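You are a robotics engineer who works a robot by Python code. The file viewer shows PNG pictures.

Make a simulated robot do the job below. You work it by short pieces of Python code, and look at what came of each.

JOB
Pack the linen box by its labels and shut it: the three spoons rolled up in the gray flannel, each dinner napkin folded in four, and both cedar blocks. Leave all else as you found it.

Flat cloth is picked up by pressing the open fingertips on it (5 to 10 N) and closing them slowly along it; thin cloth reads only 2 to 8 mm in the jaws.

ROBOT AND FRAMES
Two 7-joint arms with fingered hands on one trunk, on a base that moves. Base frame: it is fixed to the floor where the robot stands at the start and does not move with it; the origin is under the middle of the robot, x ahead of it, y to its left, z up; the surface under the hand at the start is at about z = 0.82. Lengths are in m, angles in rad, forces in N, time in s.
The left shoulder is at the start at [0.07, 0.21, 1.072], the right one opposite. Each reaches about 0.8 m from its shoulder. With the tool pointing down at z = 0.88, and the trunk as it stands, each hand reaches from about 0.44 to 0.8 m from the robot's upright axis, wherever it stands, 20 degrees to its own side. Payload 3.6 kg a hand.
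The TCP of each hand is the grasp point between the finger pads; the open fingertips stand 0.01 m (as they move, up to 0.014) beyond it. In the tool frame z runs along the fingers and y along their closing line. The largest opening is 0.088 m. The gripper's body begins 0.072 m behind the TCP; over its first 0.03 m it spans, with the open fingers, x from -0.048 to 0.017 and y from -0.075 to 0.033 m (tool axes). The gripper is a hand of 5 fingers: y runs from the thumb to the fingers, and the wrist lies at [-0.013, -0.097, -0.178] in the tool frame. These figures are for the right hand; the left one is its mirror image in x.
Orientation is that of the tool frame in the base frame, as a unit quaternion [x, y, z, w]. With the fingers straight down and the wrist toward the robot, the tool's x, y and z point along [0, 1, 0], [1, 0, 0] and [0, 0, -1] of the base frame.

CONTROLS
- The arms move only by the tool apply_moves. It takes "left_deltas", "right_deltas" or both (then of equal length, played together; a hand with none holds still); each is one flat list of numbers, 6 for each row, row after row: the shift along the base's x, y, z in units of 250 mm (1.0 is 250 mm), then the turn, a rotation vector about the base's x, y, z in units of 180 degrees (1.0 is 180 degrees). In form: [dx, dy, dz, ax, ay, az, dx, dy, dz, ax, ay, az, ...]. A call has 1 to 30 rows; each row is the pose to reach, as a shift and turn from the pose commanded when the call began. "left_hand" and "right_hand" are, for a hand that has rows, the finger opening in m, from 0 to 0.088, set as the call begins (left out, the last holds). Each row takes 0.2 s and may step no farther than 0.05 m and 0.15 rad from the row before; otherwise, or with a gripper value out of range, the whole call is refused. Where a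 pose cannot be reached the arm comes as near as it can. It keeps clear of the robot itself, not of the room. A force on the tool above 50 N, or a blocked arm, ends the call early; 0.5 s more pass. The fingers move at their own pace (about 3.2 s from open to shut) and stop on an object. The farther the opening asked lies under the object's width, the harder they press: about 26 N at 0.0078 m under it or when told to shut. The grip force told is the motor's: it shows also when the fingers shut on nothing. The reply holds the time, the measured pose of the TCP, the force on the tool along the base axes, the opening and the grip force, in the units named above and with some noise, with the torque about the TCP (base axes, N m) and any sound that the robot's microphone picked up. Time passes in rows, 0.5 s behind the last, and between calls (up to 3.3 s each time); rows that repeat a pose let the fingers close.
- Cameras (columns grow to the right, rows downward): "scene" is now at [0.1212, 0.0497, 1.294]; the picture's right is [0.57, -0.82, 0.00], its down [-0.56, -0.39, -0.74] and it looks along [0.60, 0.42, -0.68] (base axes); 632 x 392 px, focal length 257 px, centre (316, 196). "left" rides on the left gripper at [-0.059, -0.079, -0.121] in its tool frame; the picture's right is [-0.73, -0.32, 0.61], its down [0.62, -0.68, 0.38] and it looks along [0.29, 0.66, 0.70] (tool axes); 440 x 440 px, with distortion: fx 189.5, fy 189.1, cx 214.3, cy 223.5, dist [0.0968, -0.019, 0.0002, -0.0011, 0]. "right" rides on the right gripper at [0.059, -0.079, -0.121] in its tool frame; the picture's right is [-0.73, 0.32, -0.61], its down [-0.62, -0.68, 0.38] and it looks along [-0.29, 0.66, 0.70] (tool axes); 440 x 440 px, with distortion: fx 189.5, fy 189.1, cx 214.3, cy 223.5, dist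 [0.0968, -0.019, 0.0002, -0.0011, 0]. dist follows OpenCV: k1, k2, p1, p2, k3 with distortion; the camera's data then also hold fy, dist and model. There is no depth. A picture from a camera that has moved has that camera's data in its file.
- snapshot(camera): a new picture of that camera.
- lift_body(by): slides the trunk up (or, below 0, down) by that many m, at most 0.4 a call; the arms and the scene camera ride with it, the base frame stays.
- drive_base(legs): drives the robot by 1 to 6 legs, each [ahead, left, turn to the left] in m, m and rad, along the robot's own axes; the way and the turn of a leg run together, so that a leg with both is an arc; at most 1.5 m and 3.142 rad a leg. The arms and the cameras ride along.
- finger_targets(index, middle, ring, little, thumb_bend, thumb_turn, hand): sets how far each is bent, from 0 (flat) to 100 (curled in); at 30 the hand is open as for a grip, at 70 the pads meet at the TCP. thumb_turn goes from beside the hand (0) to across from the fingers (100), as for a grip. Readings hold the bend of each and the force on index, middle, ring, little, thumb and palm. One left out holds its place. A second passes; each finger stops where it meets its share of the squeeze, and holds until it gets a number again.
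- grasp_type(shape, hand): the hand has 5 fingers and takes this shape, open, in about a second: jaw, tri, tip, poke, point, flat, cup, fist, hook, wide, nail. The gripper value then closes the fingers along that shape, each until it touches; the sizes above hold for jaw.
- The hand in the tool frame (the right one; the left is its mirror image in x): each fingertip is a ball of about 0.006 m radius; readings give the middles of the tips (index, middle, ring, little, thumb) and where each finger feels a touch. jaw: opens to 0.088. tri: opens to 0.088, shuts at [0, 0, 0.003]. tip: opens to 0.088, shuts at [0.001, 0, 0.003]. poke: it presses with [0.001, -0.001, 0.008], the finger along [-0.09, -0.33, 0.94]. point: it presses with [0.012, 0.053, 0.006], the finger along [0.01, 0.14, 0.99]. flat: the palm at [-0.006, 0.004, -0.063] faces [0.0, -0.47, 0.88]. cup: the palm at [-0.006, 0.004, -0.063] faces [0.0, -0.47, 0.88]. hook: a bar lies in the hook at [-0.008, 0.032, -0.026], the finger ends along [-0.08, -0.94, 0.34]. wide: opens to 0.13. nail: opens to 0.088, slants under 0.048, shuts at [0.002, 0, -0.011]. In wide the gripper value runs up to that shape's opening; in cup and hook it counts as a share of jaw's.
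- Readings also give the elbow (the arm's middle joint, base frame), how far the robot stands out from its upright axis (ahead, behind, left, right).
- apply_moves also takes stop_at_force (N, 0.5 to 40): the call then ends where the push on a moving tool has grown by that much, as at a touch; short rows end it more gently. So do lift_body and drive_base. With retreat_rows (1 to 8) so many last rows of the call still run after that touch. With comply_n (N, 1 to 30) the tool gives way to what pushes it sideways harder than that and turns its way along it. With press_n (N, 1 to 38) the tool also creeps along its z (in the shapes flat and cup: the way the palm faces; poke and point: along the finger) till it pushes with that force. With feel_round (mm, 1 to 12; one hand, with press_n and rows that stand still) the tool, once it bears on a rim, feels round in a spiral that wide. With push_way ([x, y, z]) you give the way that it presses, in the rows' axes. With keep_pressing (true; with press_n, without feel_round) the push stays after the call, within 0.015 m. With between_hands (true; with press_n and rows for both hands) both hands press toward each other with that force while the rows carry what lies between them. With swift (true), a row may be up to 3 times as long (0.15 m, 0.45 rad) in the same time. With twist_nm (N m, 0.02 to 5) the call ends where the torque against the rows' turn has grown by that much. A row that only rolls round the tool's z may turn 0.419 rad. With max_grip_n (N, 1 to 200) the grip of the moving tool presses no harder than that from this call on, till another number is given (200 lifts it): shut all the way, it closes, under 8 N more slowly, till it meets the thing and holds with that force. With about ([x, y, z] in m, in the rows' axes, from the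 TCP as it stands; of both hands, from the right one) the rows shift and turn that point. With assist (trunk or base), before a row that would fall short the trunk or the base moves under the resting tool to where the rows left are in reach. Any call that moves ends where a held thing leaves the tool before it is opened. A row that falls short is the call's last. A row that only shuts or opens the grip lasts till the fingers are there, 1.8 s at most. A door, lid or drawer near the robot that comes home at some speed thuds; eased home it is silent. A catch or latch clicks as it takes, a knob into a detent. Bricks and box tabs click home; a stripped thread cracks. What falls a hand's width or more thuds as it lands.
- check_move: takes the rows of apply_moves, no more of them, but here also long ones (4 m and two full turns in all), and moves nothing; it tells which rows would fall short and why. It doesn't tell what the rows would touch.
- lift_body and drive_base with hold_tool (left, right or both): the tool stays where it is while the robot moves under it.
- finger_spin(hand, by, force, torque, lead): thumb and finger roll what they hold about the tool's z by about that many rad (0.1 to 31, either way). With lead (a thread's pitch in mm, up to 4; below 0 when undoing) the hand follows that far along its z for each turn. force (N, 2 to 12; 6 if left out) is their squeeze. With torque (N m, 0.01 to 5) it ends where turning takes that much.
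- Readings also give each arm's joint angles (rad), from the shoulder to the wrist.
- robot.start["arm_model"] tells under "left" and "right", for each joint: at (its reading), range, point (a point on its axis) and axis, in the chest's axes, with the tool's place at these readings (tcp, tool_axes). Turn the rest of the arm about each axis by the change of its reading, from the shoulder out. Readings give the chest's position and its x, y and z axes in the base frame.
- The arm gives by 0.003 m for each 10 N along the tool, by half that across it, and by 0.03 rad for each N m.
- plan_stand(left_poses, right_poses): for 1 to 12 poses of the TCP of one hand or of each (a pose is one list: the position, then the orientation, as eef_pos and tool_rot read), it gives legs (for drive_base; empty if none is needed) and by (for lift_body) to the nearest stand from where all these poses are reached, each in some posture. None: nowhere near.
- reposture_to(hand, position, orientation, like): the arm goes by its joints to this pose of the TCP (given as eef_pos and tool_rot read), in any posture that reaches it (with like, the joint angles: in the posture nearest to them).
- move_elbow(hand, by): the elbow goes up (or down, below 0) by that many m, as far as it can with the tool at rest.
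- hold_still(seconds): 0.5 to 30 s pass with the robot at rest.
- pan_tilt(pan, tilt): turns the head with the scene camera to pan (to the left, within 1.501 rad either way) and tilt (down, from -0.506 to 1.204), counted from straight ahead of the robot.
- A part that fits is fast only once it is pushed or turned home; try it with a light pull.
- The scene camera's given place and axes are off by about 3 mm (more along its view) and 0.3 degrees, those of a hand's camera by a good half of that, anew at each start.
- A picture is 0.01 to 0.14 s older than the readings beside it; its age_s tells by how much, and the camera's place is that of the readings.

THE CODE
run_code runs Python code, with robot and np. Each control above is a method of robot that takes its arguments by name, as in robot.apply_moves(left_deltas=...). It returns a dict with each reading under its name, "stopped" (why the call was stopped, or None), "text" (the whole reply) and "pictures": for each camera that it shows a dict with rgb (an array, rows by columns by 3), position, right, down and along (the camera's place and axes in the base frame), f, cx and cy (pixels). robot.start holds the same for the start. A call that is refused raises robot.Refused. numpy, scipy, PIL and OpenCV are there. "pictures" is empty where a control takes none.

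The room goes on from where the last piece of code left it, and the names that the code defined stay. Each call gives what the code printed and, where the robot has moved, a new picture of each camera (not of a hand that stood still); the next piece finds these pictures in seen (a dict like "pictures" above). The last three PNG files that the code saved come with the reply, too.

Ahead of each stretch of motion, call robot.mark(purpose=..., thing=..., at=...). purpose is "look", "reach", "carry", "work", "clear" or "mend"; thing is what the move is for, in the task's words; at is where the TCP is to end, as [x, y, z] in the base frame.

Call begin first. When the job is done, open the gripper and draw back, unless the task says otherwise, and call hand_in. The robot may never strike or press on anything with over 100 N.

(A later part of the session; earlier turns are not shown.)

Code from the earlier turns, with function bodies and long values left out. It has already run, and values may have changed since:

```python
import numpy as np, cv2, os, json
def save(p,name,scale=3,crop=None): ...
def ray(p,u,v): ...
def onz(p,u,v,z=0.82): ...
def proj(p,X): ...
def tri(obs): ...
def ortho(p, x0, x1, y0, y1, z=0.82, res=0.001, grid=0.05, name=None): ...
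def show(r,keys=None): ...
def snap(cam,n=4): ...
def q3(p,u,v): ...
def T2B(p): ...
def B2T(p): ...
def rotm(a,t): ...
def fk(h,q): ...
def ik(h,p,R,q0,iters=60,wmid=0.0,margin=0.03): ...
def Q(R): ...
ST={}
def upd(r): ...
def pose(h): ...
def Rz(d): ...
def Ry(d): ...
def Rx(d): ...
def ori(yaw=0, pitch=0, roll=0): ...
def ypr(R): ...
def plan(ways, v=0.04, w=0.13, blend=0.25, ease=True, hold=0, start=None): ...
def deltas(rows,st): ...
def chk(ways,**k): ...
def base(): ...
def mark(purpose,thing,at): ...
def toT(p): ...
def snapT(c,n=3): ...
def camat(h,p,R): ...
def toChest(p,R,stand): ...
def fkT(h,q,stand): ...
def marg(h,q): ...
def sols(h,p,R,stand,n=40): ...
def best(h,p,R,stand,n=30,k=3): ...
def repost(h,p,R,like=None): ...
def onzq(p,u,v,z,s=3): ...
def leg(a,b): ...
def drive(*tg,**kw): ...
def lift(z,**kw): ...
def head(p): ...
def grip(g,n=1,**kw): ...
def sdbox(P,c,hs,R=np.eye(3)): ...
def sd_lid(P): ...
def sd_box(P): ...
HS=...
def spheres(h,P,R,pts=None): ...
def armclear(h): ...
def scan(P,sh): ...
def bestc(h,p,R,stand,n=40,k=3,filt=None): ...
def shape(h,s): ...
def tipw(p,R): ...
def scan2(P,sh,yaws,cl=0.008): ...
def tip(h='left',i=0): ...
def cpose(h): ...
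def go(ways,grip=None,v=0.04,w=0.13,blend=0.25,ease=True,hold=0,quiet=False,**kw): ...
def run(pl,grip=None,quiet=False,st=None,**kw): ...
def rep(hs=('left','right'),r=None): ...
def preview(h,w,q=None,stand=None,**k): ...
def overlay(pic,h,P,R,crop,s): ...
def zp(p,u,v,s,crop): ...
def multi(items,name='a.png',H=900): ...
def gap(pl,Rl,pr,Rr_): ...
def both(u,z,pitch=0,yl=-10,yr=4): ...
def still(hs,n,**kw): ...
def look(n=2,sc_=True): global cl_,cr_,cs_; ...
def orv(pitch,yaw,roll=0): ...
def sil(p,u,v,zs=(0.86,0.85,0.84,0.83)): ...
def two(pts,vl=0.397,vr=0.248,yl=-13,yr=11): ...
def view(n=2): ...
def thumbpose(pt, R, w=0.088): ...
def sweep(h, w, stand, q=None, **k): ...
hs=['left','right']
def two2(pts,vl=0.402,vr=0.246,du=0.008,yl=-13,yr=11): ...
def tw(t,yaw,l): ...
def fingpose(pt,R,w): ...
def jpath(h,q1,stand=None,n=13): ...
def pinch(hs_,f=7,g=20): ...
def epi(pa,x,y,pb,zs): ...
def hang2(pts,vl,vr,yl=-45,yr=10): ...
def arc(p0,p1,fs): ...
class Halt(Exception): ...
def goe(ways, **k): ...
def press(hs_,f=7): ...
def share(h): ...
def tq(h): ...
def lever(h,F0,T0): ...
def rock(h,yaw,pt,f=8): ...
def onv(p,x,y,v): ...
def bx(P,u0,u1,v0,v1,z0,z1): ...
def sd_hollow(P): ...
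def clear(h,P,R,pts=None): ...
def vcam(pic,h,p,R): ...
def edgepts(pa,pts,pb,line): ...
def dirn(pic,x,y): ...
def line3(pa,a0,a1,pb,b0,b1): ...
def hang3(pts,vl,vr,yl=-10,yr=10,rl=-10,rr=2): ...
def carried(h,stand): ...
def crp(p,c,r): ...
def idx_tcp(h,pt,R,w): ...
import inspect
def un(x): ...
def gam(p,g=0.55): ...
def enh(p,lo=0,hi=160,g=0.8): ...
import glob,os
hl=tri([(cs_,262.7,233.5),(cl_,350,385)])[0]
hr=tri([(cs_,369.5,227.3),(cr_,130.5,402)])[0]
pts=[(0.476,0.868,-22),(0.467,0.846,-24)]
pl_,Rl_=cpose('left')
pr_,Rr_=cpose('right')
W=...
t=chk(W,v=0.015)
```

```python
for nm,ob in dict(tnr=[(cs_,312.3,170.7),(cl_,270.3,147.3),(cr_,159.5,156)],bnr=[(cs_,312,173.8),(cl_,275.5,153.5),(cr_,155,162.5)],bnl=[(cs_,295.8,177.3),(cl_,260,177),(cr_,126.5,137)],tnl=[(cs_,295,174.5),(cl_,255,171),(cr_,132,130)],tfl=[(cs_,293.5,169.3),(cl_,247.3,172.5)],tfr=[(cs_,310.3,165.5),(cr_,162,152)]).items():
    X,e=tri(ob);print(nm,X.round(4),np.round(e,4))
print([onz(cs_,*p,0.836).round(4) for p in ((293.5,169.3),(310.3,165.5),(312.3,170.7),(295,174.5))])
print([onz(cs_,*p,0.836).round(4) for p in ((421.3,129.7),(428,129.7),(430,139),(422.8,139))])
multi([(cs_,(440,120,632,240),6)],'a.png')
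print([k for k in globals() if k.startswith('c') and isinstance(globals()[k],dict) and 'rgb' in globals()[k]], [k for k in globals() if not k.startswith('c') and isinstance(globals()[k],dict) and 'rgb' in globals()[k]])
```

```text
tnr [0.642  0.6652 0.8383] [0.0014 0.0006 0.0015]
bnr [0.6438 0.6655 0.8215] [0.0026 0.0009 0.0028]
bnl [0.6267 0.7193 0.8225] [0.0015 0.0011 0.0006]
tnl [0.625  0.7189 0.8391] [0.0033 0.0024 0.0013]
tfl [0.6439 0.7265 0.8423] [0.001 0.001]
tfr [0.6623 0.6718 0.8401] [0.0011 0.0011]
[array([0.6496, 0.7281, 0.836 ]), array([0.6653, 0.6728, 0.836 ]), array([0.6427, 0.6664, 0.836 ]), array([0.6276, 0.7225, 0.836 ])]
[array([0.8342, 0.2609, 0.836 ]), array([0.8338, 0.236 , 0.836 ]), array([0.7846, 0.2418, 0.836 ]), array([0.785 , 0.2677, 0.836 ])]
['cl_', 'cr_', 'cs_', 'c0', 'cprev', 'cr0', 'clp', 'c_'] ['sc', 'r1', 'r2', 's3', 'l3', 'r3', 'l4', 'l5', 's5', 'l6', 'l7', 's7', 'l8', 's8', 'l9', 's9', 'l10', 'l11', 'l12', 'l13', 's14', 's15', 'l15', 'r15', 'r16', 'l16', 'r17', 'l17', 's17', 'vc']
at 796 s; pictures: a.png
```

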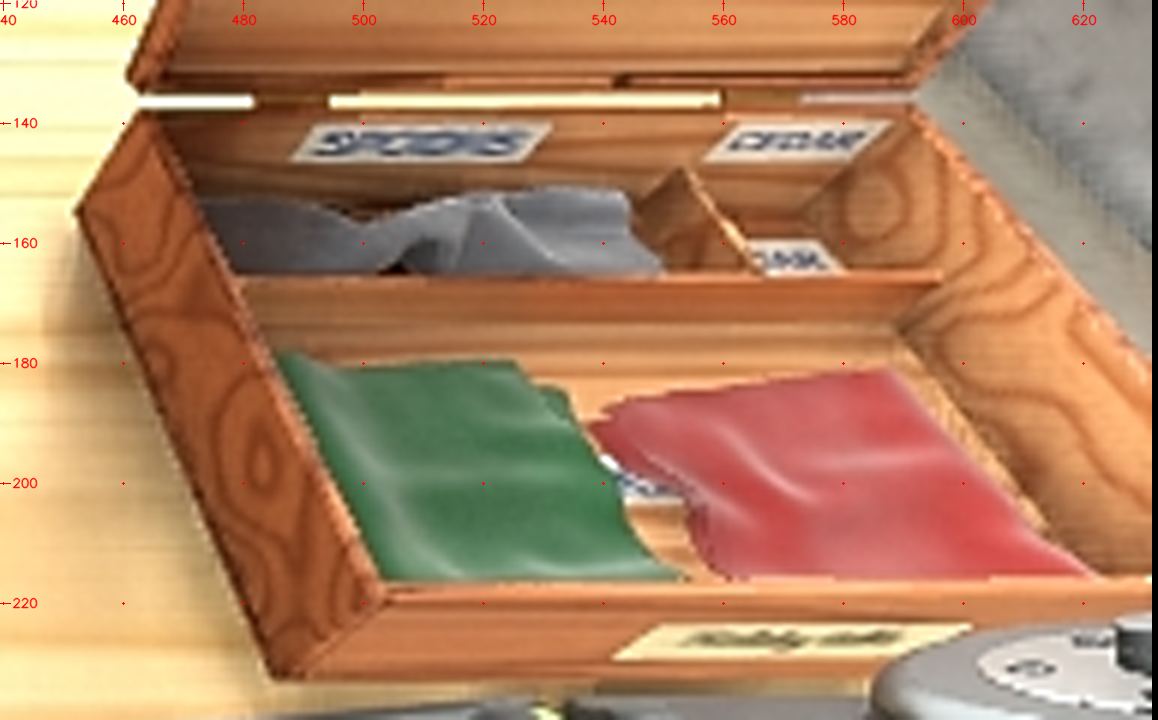

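```python
Rb=ori(17.5,10);b2=np.array([0.645,0.696,0.83]);g2=b2+Rb[:,0]*0.011;g2[2]=0.8345
Re=ori(90,82)
WL=[((0.45,0.90,0.88),ori(35,45,-15)),((0.50,0.865,0.82),Re)]
WR=[((0.55,0.63,0.93),ori(14,-4,0)),(g2+[0,0,0.045],Rb)]
W={'left':WL,'right':WR}
t=chk(W)
print(g2,sweep('left',[pose('left')]+WL,base()),sweep('right',[pose('right')]+WR+[(g2,Rb)],base()))
pl=plan(W)
def tabclr(h,p,R):
    C,rad=spheres(h,np.array(p),R);return float((bx(C,0.375,0.975,-0.266,0.794,0.79,0.82)-rad).min())
print([round(tabclr('left',*a),3) for a in pl['left']])
print([round(float(gap(a[0],a[1],b[0],b[1])),3) for a,b in zip(pl['left'],pl['right'])])
# placing pose in the box, for the same grip
for pt,v in ((10,-0.207),(18,-0.213),(22,-0.215)):
    print(pt,v,clear('right',(0.66,v,0.841),ori(90,pt)))
```

```text
right hand would fall short: row 20, 21 (row 20: the arm is stretched; short by 0.008 m and 0.017 rad; the last pose is in reach with the trunk moved by -0.1 m; with assist the robot looks for a place from which the rows are in reach)
left fingertips at the last pose, as now bent (base frame): [[0.404, 0.916, 0.799], [0.39, 0.915, 0.799], [0.375, 0.915, 0.799], [0.362, 0.926, 0.799], [0.399, 0.911, 0.841]]
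right fingertips at the last pose, as now bent (base frame): [[0.574, 0.788, 0.873], [0.58, 0.774, 0.873], [0.586, 0.762, 0.875], [0.595, 0.752, 0.886], [0.538, 0.766, 0.882]]
[0.6417 0.7065 0.8345] (np.float64(0.0001), np.float64(0.13), np.float64(0.588), array([ 0.9 ,  0.62, -1.53,  0.73,  2.4 , -1.06,  1.17])) (np.float64(0.0473), np.float64(0.14), np.float64(0.262), array([ 1.17, -0.18, -1.99,  0.36,  1.56, -0.64,  0.42]))
[0.06, 0.064, 0.068, 0.073, 0.078, 0.083, 0.087, 0.092, 0.097, 0.103, 0.108, 0.108, 0.104, 0.099, 0.093, 0.088, 0.083, 0.077, 0.071, 0.066, 0.064]
[0.147, 0.143, 0.142, 0.142, 0.143, 0.146, 0.151, 0.156, 0.163, 0.171, 0.18, 0.186, 0.188, 0.189, 0.191, 0.193, 0.195, 0.197, 0.193, 0.19, 0.189]
10 -0.207 (np.float64(-0.0008618237070197182), 9)
18 -0.213 (np.float64(-0.0008253563910836856), 12)
22 -0.215 (np.float64(-0.00225241250960289), 12)
at 796 s; pictures: scene
```

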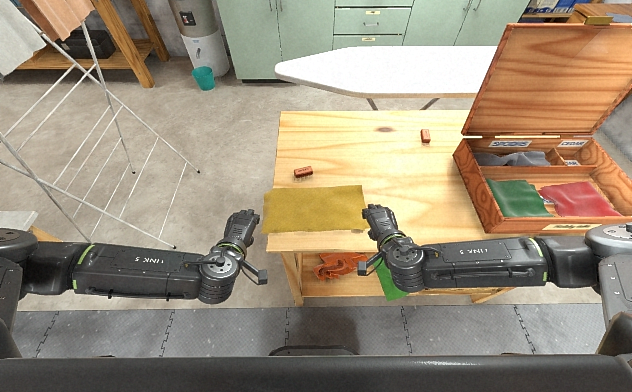

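```python
for pt in (4,0,-5):
    print(pt,sweep('right',[pose('right'),((0.55,0.63,0.93),ori(14,-8,0)),(g2+[0,0,0.045],ori(17.5,pt)),(g2,ori(17.5,pt))],base()))
for S in ((0.03,0.67,0,1.284),(0.045,0.68,0,1.284),(-0.027,0.667,0,1.2)):
    print(S,sweep('right',[carried('right',S),((0.58,0.63,0.93),ori(14,-4,0)),(g2+[0,0,0.045],Rb),(g2,Rb)],S))
    print('   ',sweep('left',[carried('left',S),((0.48,0.90,0.88),ori(35,45,-15)),((0.50,0.865,0.82),Re),((0.50,0.803,0.82),Re),((0.502,0.775,0.96),ori(86,62)),((0.507,0.755,1.05),ori(78,48)),((0.525,0.765,1.14),ori(55,35)),((0.56,0.79,1.20),ori(20,28)),((0.566+S[0],0.81,1.215),ori(-5,25))],S))
```

```text
4 (np.float64(0.0319), np.float64(0.03), np.float64(0.261), array([ 1.1 , -0.31, -2.01,  0.06,  1.71, -0.54,  0.2 ]))
0 (np.float64(0.0208), np.float64(0.14), np.float64(0.261), array([ 1.16, -0.2 , -2.13,  0.34,  1.52, -0.45,  0.55]))
-5 (np.float64(0.0041), np.float64(0.14), np.float64(0.261), array([ 1.08, -0.26, -1.72,  0.19,  1.13, -0.4 ,  0.47]))
(0.03, 0.67, 0, 1.284) (np.float64(0.0001), np.float64(0.24), np.float64(0.236), array([ 1.15, -0.1 , -1.77,  0.59,  1.15, -0.74,  0.63]))
    (np.float64(0.0002), np.float64(0.03), np.float64(0.58), array([ 2.09,  0.49, -1.99,  1.32,  1.93, -1.38,  0.65]))
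(0.045, 0.68, 0, 1.284) (np.float64(0.0001), np.float64(0.24), np.float64(0.232), array([ 1.17,  0.01, -1.8 ,  0.8 ,  1.06, -0.76,  0.78]))
    (np.float64(0.0002), np.float64(0.03), np.float64(0.582), array([ 2.08,  0.47, -1.98,  1.31,  1.92, -1.38,  0.67]))
(-0.027, 0.667, 0, 1.2) (np.float64(0.0087), np.float64(0.12), np.float64(0.222), array([ 1.27, -0.23, -1.65,  0.29,  1.35, -0.83,  0.31]))
    (np.float64(0.0008), np.float64(0.03), np.float64(0.582), array([ 2.41,  0.26, -2.45,  1.12,  2.45, -1.34,  0.38]))
at 796 s; pictures: none, as the robot has not moved
```

```python
mark('reach','cedar block',g2)
drive((0.045,0.68,0))
WL=[((0.49,0.90,0.88),ori(35,45,-15)),((0.50,0.865,0.82),Re)]
WR=[((0.58,0.63,0.92),ori(14,-4,0)),(g2+[0,0,0.045],Rb)]
W={'left':WL,'right':WR}
t=chk(W);pl=plan(W)
mc=min(tabclr('left',*a) for a in pl['left']);print(mc)
if 'every row' in t and mc>0.02:
    r=goe(W,grip={'left':0.05,'right':0.046})
    look(4)
    multi([(gam(cr_,0.7),(130,170,290,350),4),(gam(cl_,0.7),(120,130,380,390),2.8)],'a.png')
    multi([(cs_,crp(cs_,(0.55,0.74,0.83),70),6)],'b.png')
```

```text
t 797.8 stopped None 
left [0.4702 0.8311 0.8905] ypr [ -7.8 -23.9   6.8] F [ 1.3  1.1 -0.3] w 0.0304 gf 0.2 ff [0.0, 0.1, 0.1, 0.1, 0.0, 0.0] q [0.95, 0.89, -1.94, 2.16, -0.43, -1.29, 1.74] el [0.28 1.11 1.14]
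right [0.4853 0.5347 0.8904] ypr [  9.9 -23.2  -3.1] F [ 1.1 -0.   0.9] w 0.0315 gf 0.0 ff [0.0, 0.1, 0.0, 0.1, 0.0, 0.0] q [0.95, 0.89, -1.89, 2.12, -0.4, -1.18, 1.77] el [0.28 0.25 1.15]
base [ 0.043  0.677 -0.026  1.283]
every row is in reach
left fingertips at the last pose, as now bent (base frame): [[0.404, 0.916, 0.799], [0.39, 0.915, 0.799], [0.375, 0.915, 0.799], [0.363, 0.926, 0.799], [0.4, 0.911, 0.842]]
right fingertips at the last pose, as now bent (base frame): [[0.574, 0.788, 0.873], [0.58, 0.774, 0.873], [0.586, 0.762, 0.875], [0.594, 0.752, 0.886], [0.537, 0.766, 0.882]]
0.06371260748242313
t 803.3 stopped None 
left [0.5005 0.8646 0.8203] ypr [89.8 82.1 -0.1] F [0.5 0.2 0.4] w 0.0497 gf 0.0 ff [0.0, 0.1, 0.1, 0.0, 0.0, 0.1] q [0.82, 0.86, -1.56, 1.22, 2.32, -0.81, 1.29] el [0.28 1.1  1.13]
right [0.6418 0.7065 0.8799] ypr [17.4 10.  -0. ] F [0.5 0.7 0.1] w 0.0452 gf 0.2 ff [0.0, 0.1, 0.0, 0.0, 0.0, 0.0] q [1.24, 0.1, -1.75, 1.01, 1.02, -0.87, 0.86] el [0.4  0.47 1.17]
at 803 s; pictures: scene, right, left, a.png, b.png
```

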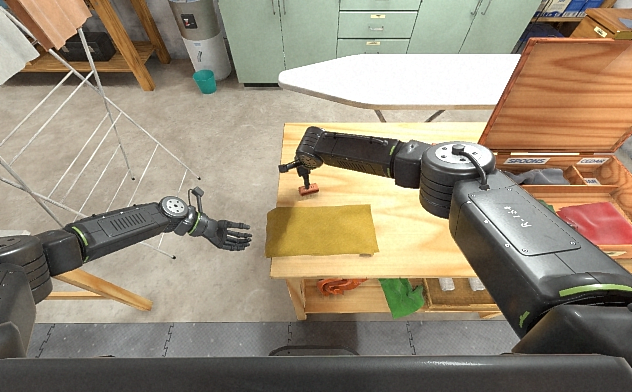

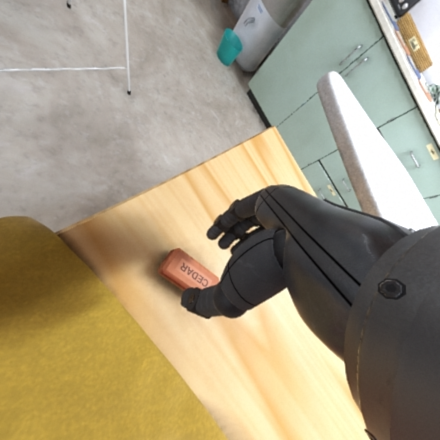

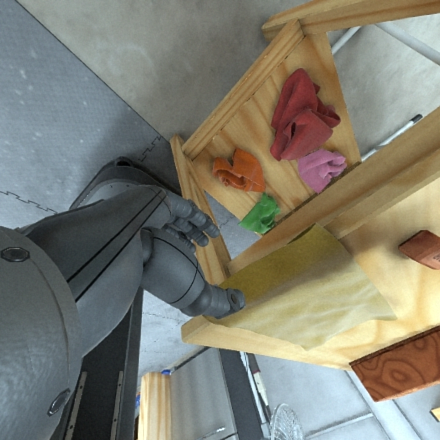

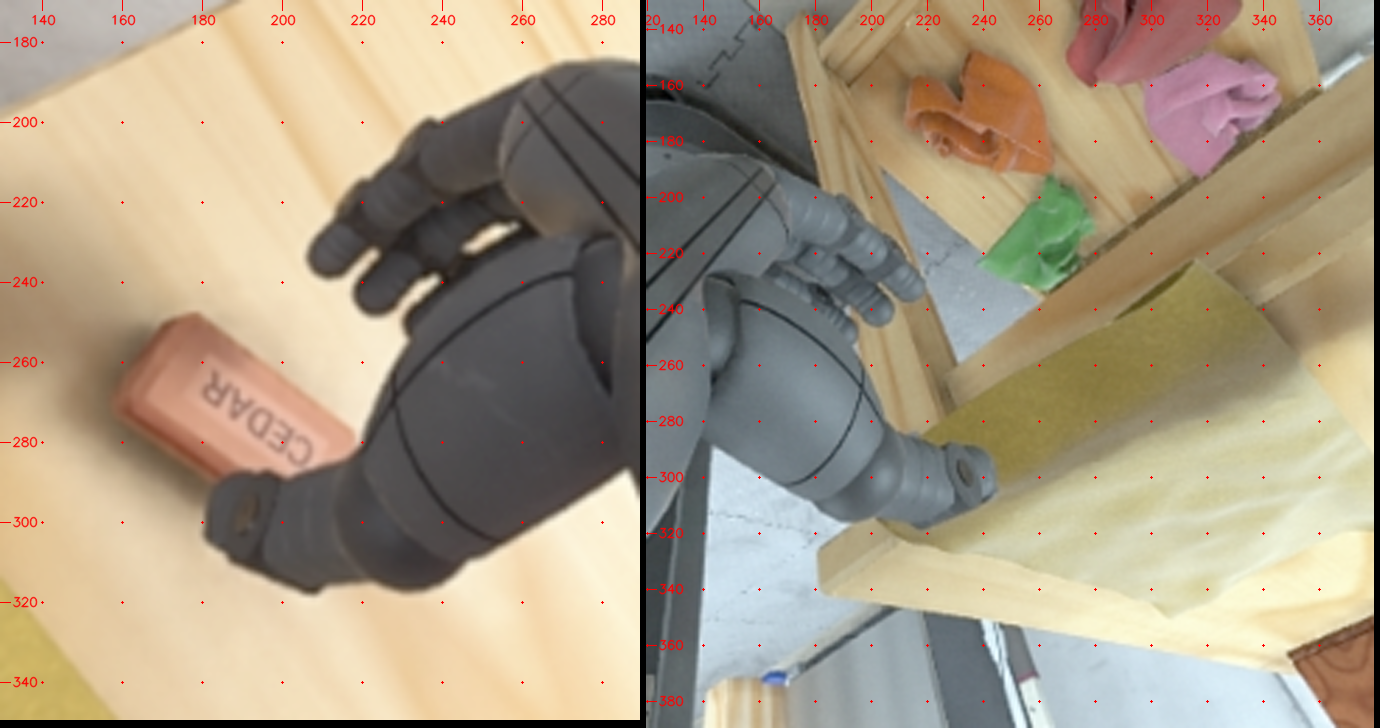

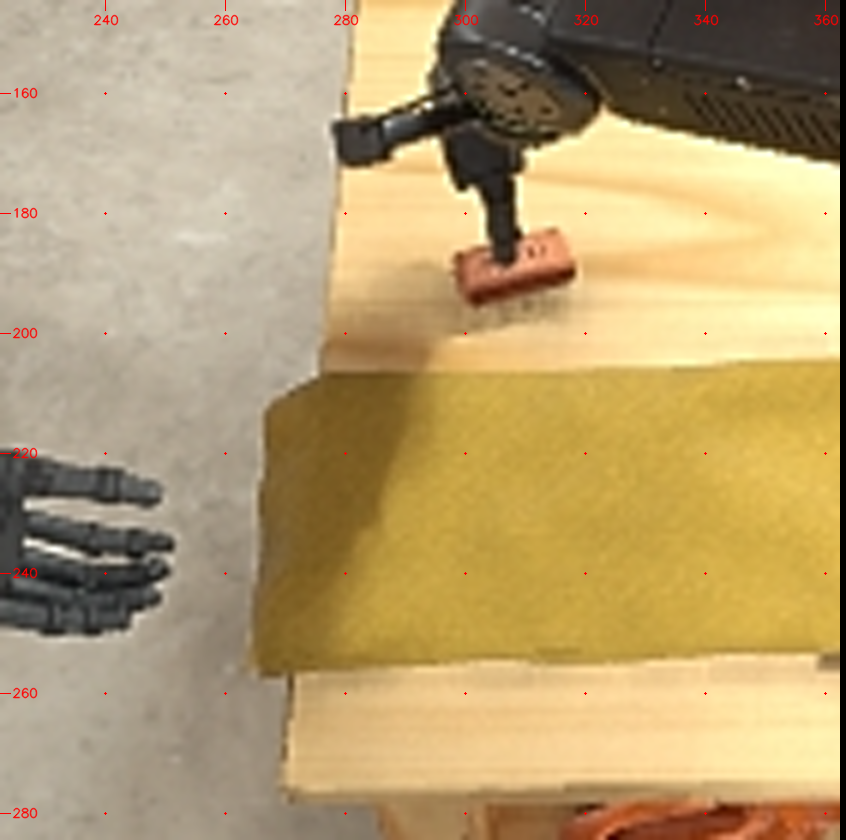

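```python
look(6)
multi([(gam(cl_,0.6),(200,205,350,335),7.5)],'a.png')
for nm,ob in dict(far=[(cs_,266.5,213),(cl_,316,222.5)],near=[(cs_,264.5,256),(cl_,205,300)]).items():
    X,e=tri(ob);print(nm,X.round(4),np.round(e,4))
for P in [(0.5,0.793,0.82),(0.5,0.793,0.795),(0.58,0.793,0.82),(0.58,0.793,0.795),(0.43,0.793,0.82),(0.43,0.81,0.82),(0.5,0.81,0.82),(0.5,0.81,0.81),(0.5,0.81,0.80)]:
    print(P,proj(cl_,np.array([P]))[0].round(1),proj(cs_,np.array([P]))[0].round(1))
print(cl_['position'])
print([onz(cr_,*p,0.84).round(4) for p in ((178,249),(158,268),(219,279))])
print([onz(cs_,*p,0.838).round(4) for p in ((298.3,187),(316,182.7),(318.5,188.5),(300,192.3))])
```

```text
far [0.5717 0.8227 0.8129] [0.0028 0.0028]
near [0.4365 0.8151 0.8067] [0.0018 0.0018]
(0.5, 0.793, 0.82) [264.8 285.2] [274.3 232.4]
(0.5, 0.793, 0.795) [254.7 265.7] [275.4 236.2]
(0.58, 0.793, 0.82) [338.1 237.9] [276.5 208.5]
(0.58, 0.793, 0.795) [318.9 220.7] [277.5 212.7]
(0.43, 0.793, 0.82) [215.  319.2] [272.1 255.9]
(0.43, 0.81, 0.82) [204.7 316.3] [265.8 256. ]
(0.5, 0.81, 0.82) [256.  280.2] [268.3 232.4]
(0.5, 0.81, 0.81) [251.9 271.7] [268.8 234. ]
(0.5, 0.81, 0.8) [248.1 263.9] [269.3 235.5]
[0.5593 0.9731 0.9151]
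[array([0.645 , 0.7237, 0.84  ]), array([0.6196, 0.7217, 0.84  ]), array([0.6623, 0.6713, 0.84  ])]
[array([0.6468, 0.728 , 0.838 ]), array([0.6632, 0.6728, 0.838 ]), array([0.6406, 0.6652, 0.838 ]), array([0.6266, 0.7222, 0.838 ])]
at 803 s; pictures: a.png
```

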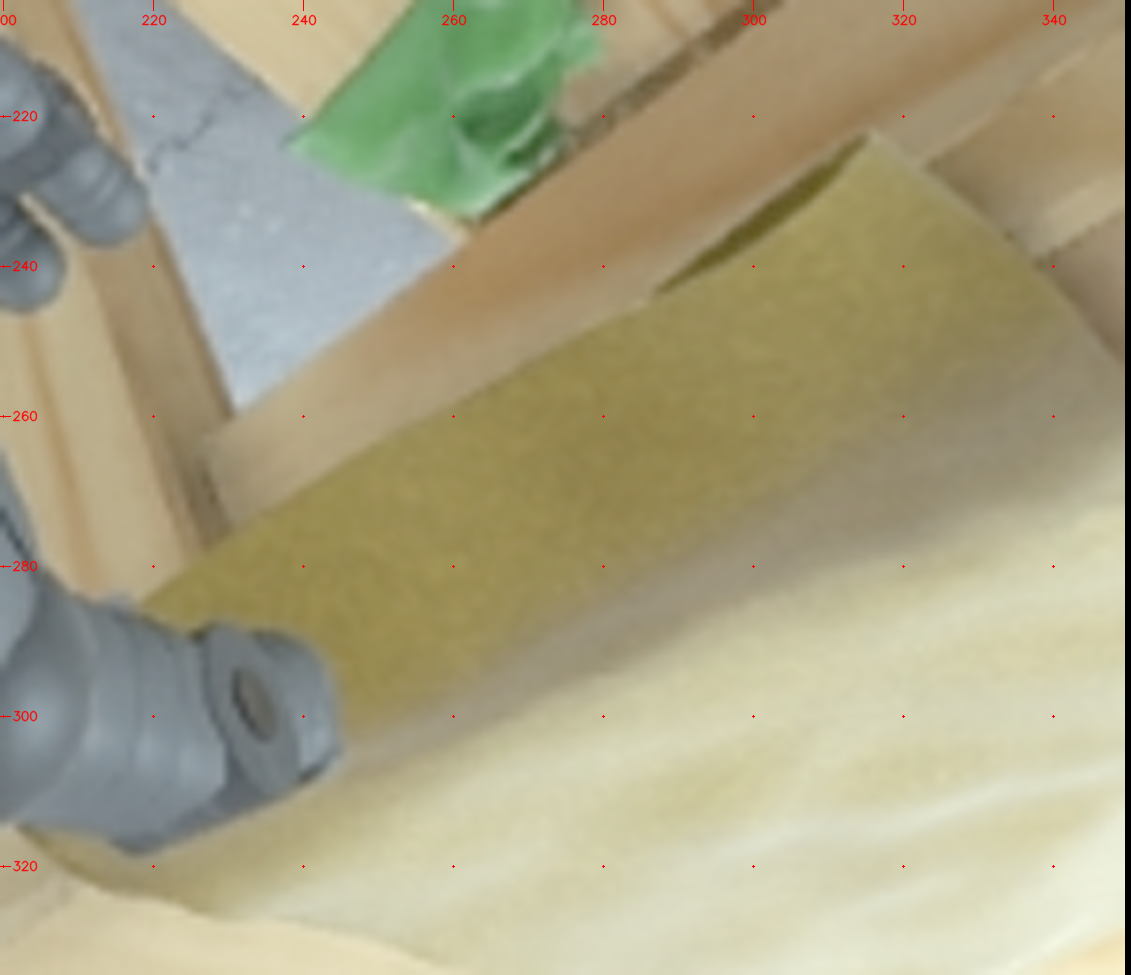

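```python
g2=g2+np.array([-0.001,0,0])
W={'left':[((0.502,0.815,0.815),Re),((0.502,0.8025,0.821),Re)],'right':[(g2+[0,0,0.008],Rb),(g2,Rb)]}
t=chk(W)
mark('reach','yellow dinner napkin',W['left'][-1][0])
r=goe(W,v=[0.015,0.006],stop_at_force=6)
look(3)
multi([(gam(cr_,0.7),(130,170,290,350),4),(gam(cl_,0.7),(160,170,330,340),4)],'a.png')
multi([(cs_,crp(cs_,(0.52,0.79,0.83),45),9)],'b.png')
```

```text
every row is in reach
left fingertips at the last pose, as now bent (base frame): [[0.412, 0.856, 0.79], [0.398, 0.855, 0.79], [0.384, 0.855, 0.79], [0.37, 0.864, 0.789], [0.408, 0.848, 0.852]]
right fingertips at the last pose, as now bent (base frame): [[0.579, 0.79, 0.827], [0.586, 0.777, 0.826], [0.592, 0.765, 0.828], [0.601, 0.755, 0.839], [0.529, 0.763, 0.838]]
t 806.6 stopped None 
left [0.5014 0.8028 0.8211] ypr [90.1 81.9 -0.1] F [ 0.5  0.3 -0.2] w 0.0497 gf 0.0 ff [0.0, 0.0, 0.0, 0.0, 0.0, 0.0] q [0.85, 0.78, -1.6, 1.31, 2.22, -0.68, 1.47] el [0.29 1.08 1.12]
right [0.6409 0.7065 0.8348] ypr [17.5  9.9  0. ] F [0.2 0.6 1.5] w 0.0452 gf 0.0 ff [1.3, 0.0, 0.0, 0.0, 0.0, 0.0] q [1.15, 0.03, -1.75, 0.84, 1.0, -0.78, 0.8] el [0.39 0.49 1.15]
at 807 s; pictures: scene, right, left, a.png, b.png
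```

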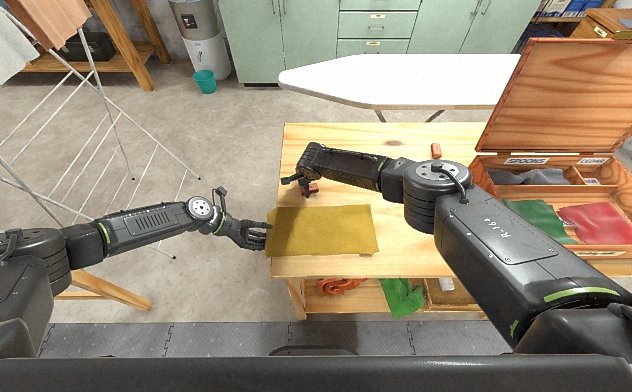

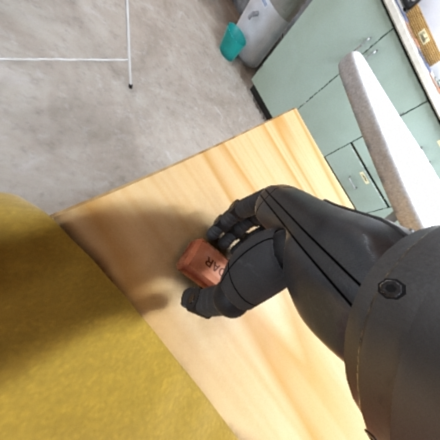

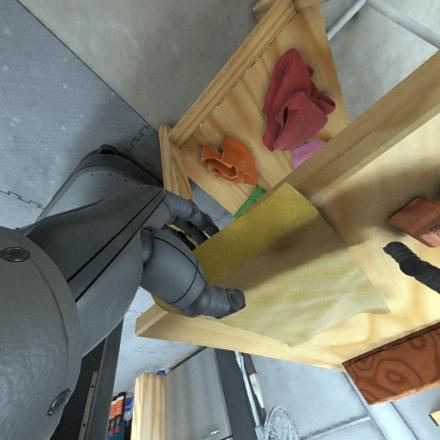

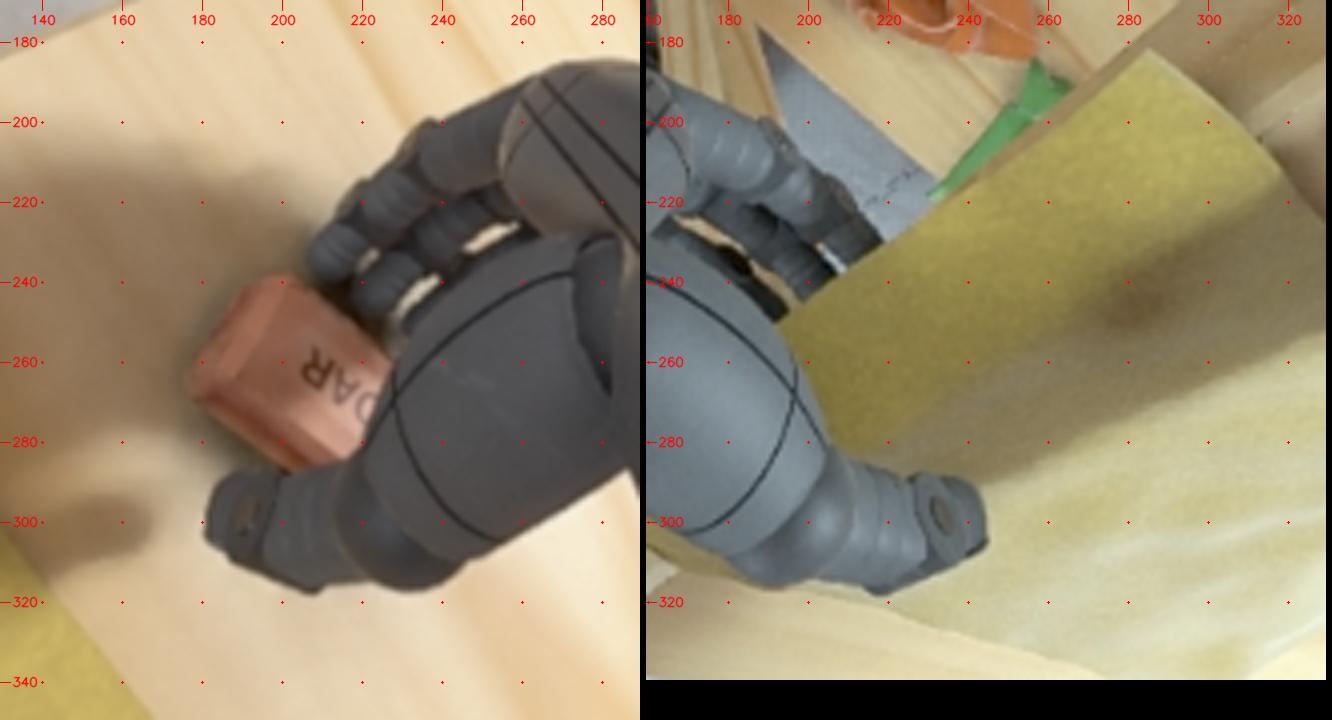

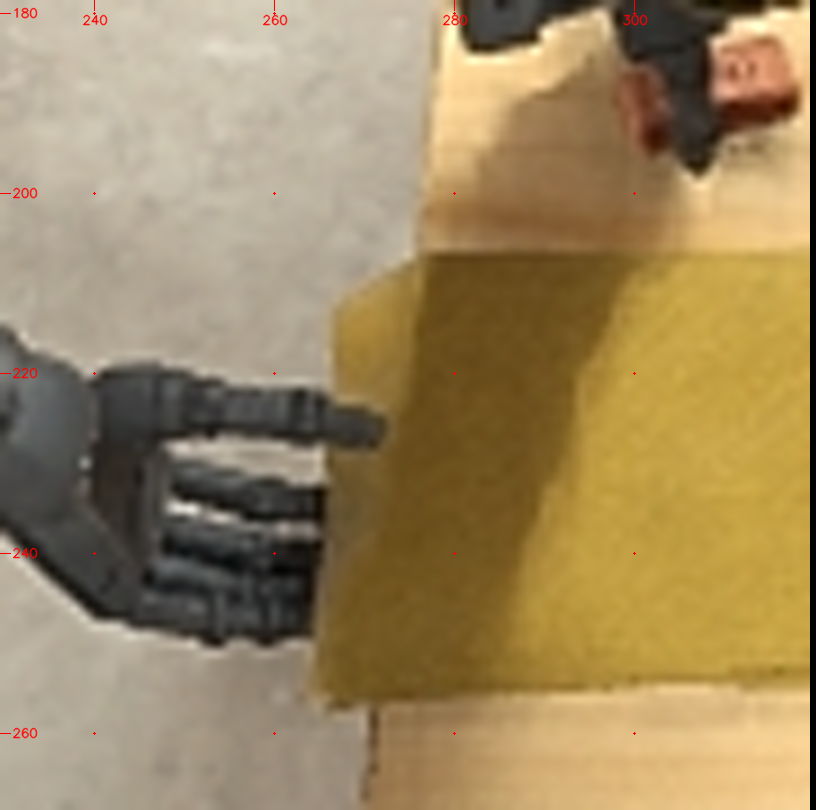

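```python
st={h:cpose(h) for h in ('left','right')}
pl_=st['left'][0];pr_=st['right'][0]
rows={'left':[(pl_+np.array([0,-0.001,0.007])*min(1,(i+1)/6),Re) for i in range(8)],'right':[(pr_+[0,0,0.0005],Rb)]*8}
mark('reach','yellow dinner napkin',rows['left'][-1][0])
r=run(rows,grip={'left':0,'right':0},st=st,max_grip_n=10)
if ST['left_finger_force']<6 or ST['right_finger_force']<6: r=grip({'left':0,'right':0},n=1,max_grip_n=10)
look(3)
multi([(gam(cr_,0.7),(130,170,290,350),4),(gam(cl_,0.7),(160,170,330,340),4)],'a.png')
```

```text
t 808.8 stopped None 
left [0.5013 0.8017 0.828 ] ypr [90.1 81.9 -0.1] F [ 0.1 -0.   0. ] w 0.0 gf 6.5 ff [0.0, 0.0, 0.0, 0.0, 0.0, 0.0] q [0.87, 0.8, -1.61, 1.34, 2.2, -0.68, 1.49] el [0.29 1.09 1.13]
right [0.6411 0.7069 0.8351] ypr [17.6 10.1 -0.1] F [0.9 0.8 1. ] w 0.0232 gf 9.7 ff [5.2, 2.8, 1.8, 0.0, 9.5, 0.1] q [1.15, 0.03, -1.75, 0.84, 1.0, -0.78, 0.8] el [0.39 0.49 1.15]
at 809 s; pictures: scene, right, left, a.png
```

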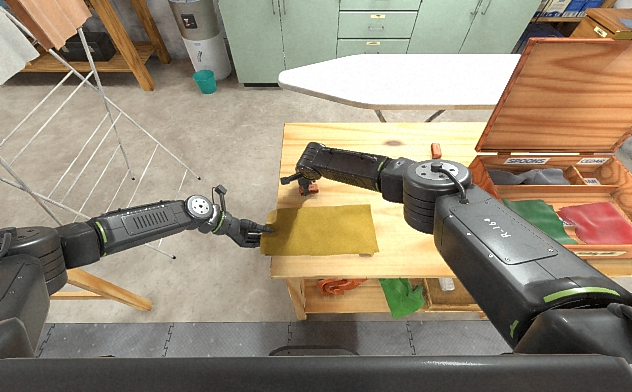

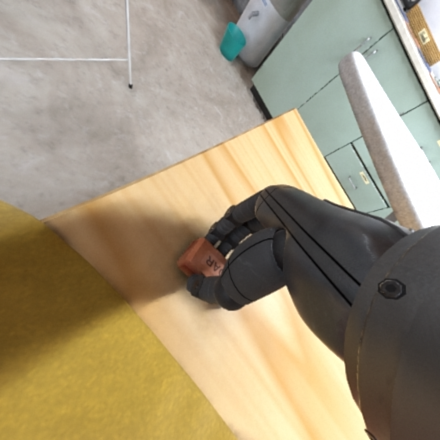

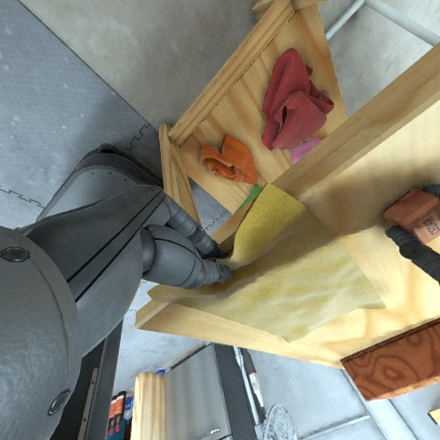

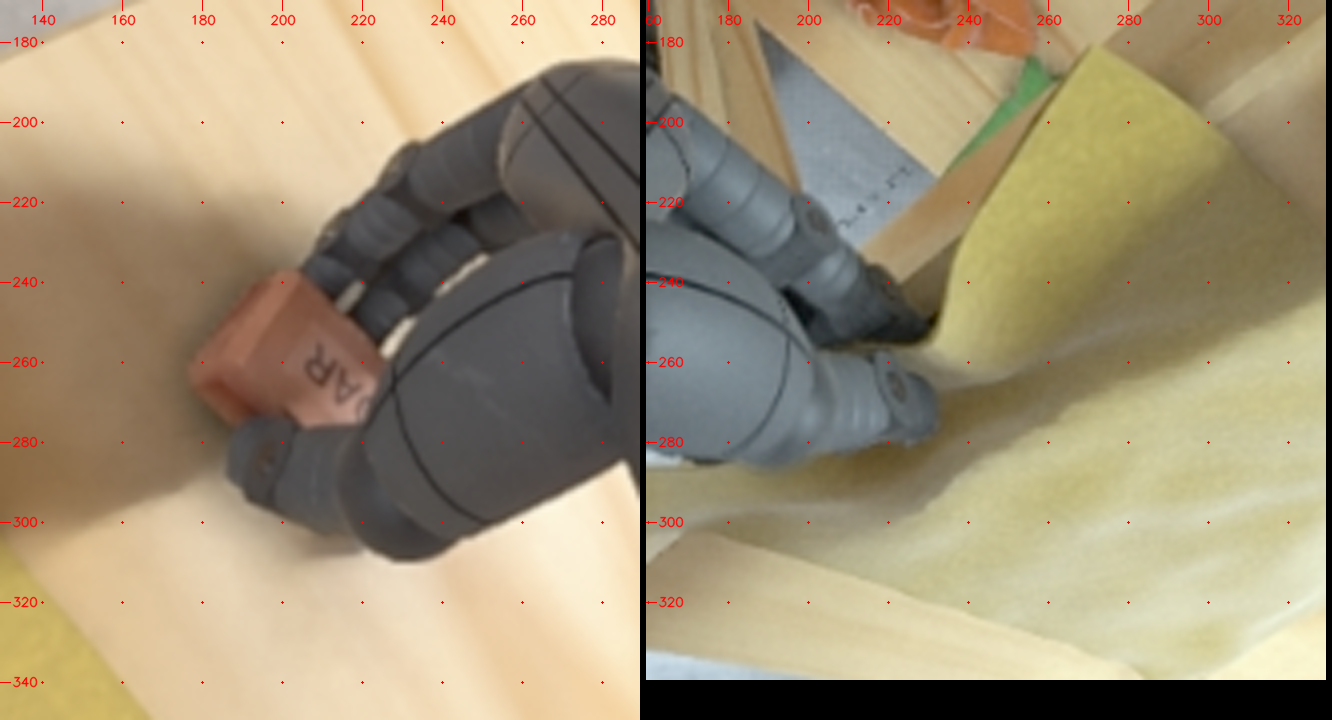

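```python
pl_=cpose('left')[0];pr_=cpose('right')[0]
W={'left':[(pl_+[0,-0.001,0.02],ori(90,81)),(pl_+[0,-0.005,0.045],ori(89,78)),(pl_+[0,-0.011,0.075],ori(88,73))],
   'right':[(pr_+[-0.005,-0.01,0.06],Rb),((0.58,0.57,0.97),ori(22,5)),((0.50,0.38,1.0),ori(26,0))]}
t=chk(W)
if 'every row' in t:
    mark('carry','yellow dinner napkin',W['left'][-1][0])
    r=go(W,v=[0.02,0.04,0.04])
    look(3)
    multi([(gam(cs_,0.7),crp(cs_,(0.5,0.72,0.85),70),5),(gam(cl_,0.7),(130,130,370,370),3)],'a.png')
```

```text
every row is in reach
left fingertips at the last pose, as now bent (base frame): [[0.411, 0.84, 0.899], [0.4, 0.838, 0.9], [0.385, 0.84, 0.905], [0.372, 0.849, 0.906], [0.407, 0.836, 0.909]]
right fingertips at the last pose, as now bent (base frame): [[0.466, 0.448, 0.997], [0.472, 0.434, 0.997], [0.478, 0.423, 1.0], [0.484, 0.411, 1.01], [0.437, 0.425, 0.998]]
t 813.5 stopped None 
left [0.5014 0.7902 0.9026] ypr [88.2 73.1  0.4] F [ 0.3 -0.7 -0.6] w 0.0 gf 10.2 ff [0.0, 0.0, 0.0, 0.0, 0.0, 0.0] q [1.2, 0.89, -1.83, 1.66, 1.93, -0.68, 1.97] el [0.31 1.11 1.19]
right [0.4997 0.3795 0.9998] ypr [25.9  0.2  0.1] F [0.9 0.7 0.6] w 0.0232 gf 10.0 ff [5.0, 3.1, 2.1, 0.1, 10.1, 0.0] q [1.48, 1.42, -1.82, 2.1, 1.13, -0.67, 0.4] el [0.19 0.17 1.26]
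at 814 s; pictures: scene, right, left, a.png
```

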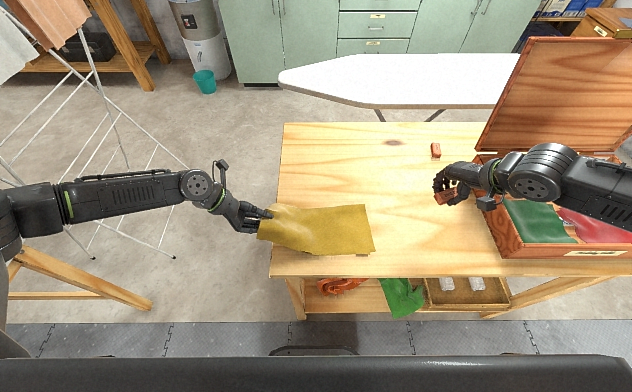

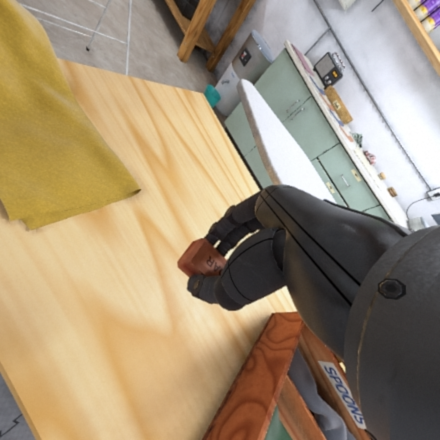

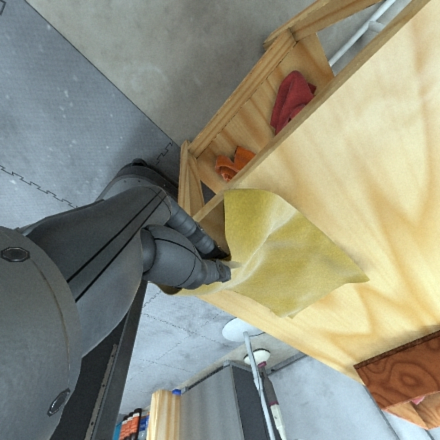

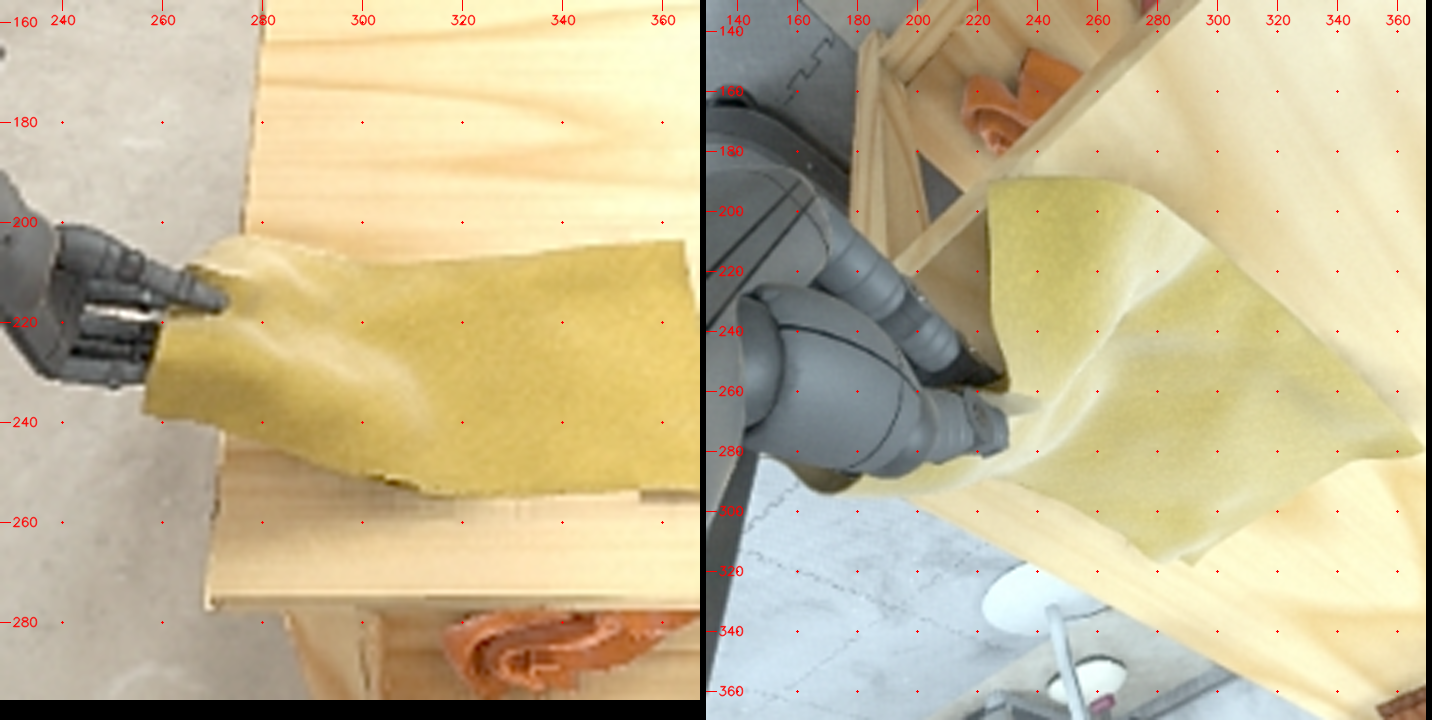

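```python
WL=[((0.502,0.775,0.96),ori(86,62)),((0.507,0.755,1.05),ori(78,48)),((0.528,0.765,1.14),ori(55,35)),((0.575,0.795,1.20),ori(20,28)),((0.606,0.82,1.215),ori(-5,25))]
W={'left':WL}
t=chk(W,v=0.03)
S2=(0,0.21,-34.5)
if 'every row' in t:
    mark('carry','yellow dinner napkin',WL[-1][0])
    r=go(W,v=0.028,w=0.11)
    print(carried('left',S2)[0],carried('right',S2)[0])
    look(3)
    multi([(gam(cs_,0.7),crp(cs_,(0.6,0.82,1.06),80),5),(gam(cl_,0.7),(130,170,370,410),3)],'a.png')
```

```text
every row is in reach
left fingertips at the last pose, as now bent (base frame): [[0.511, 0.882, 1.211], [0.509, 0.893, 1.211], [0.507, 0.908, 1.216], [0.513, 0.92, 1.224], [0.5, 0.885, 1.215]]
t 818.3 stopped None 
left [0.6061 0.8197 1.2155] ypr [-5.  25.   0.2] F [-0.4  0.4  0.6] w 0.0 gf 9.7 ff [0.1, 0.1, 0.0, 0.1, 0.0, 0.1] q [2.19, 0.47, -2.14, 1.37, 2.03, -1.29, 0.64] el [0.35 1.01 1.43]
[0.5444 0.0087 1.2155] [ 0.2072 -0.2942  0.9997]
at 819 s; pictures: scene, left, a.png
```

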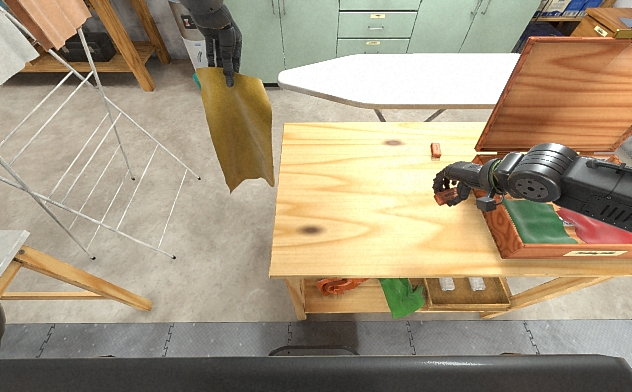

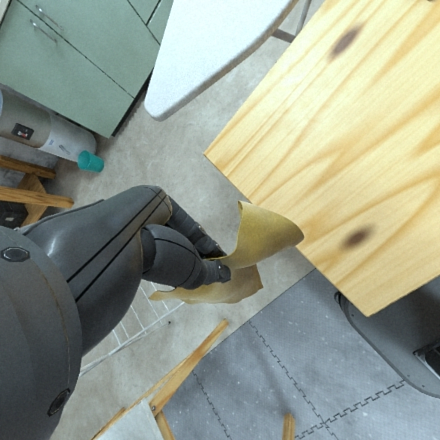

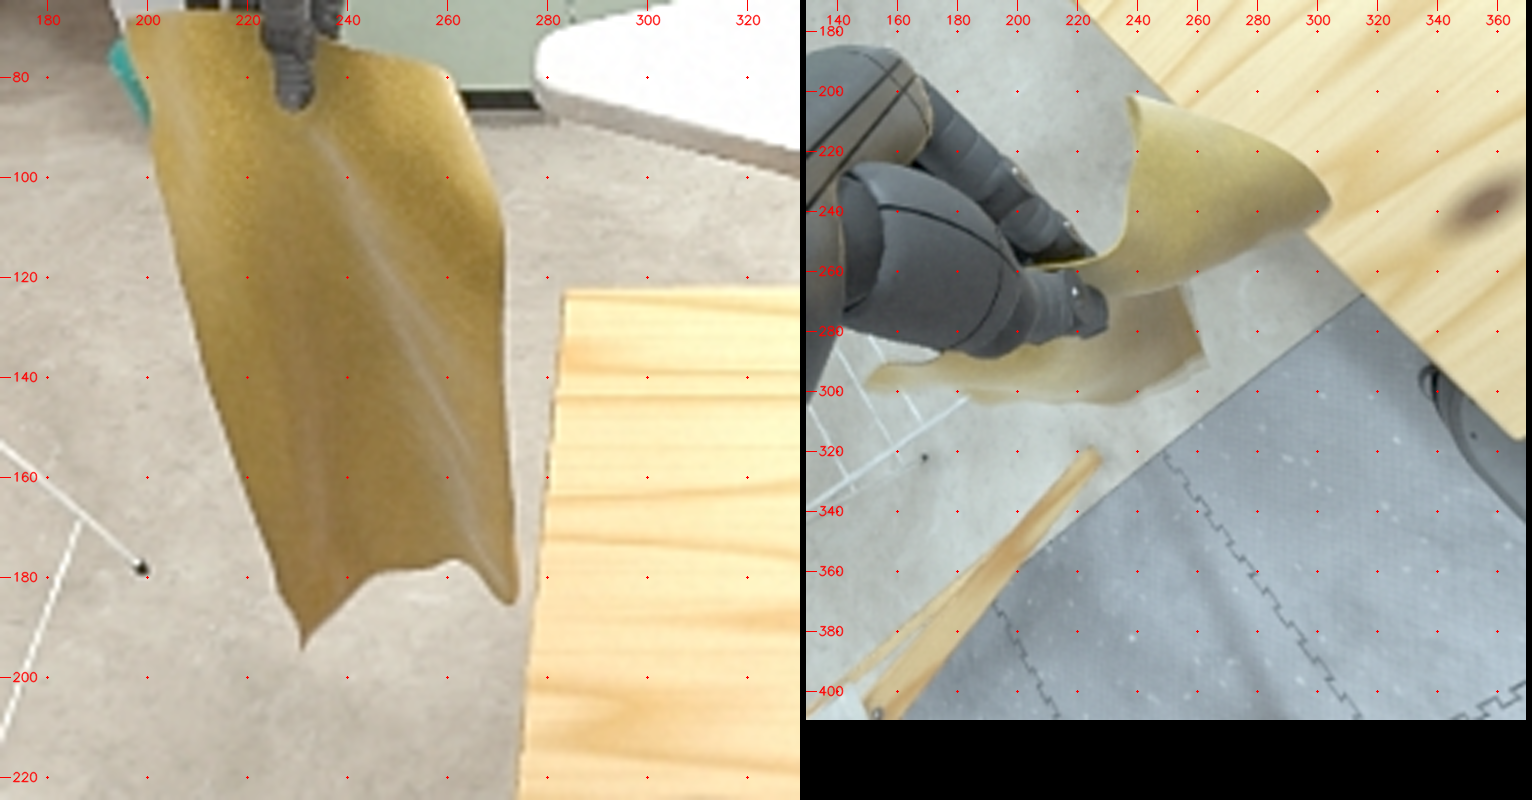

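```python
mark('carry','yellow dinner napkin',carried('left',S2)[0])
drive(S2)
head((0.54,0.0,0.92))
upd(robot.hold_still(seconds=1.0))
look(4)
p=pose('left')[0]
multi([(gam(cs_,0.7),crp(cs_,p-[0,0,0.22],110),4),(gam(cl_,0.7),(130,170,370,410),2.6)],'a.png')
```

```text
t 822.5 stopped None 
left [0.5453 0.0127 1.2151] ypr [-39.9  24.9   0. ] F [0.1 0.6 0.4] w 0.0 gf 10.2 ff [0.0, 0.0, 0.0, 0.1, 0.1, 0.1] q [2.19, 0.47, -2.14, 1.37, 2.03, -1.29, 0.64] el [0.44 0.31 1.43]
right [ 0.2051 -0.2872  1.0009] ypr [-9.   0.2 -0.1] F [ 1.2 -0.5  0.1] w 0.0223 gf 10.1 ff [4.4, 2.4, 2.1, 0.0, 9.3, 0.0] q [1.48, 1.43, -1.82, 2.11, 1.12, -0.67, 0.41] el [-0.17 -0.28  1.26]
base [  0.002   0.215 -34.919   1.282]
at 826 s; pictures: scene, right, left, a.png
```

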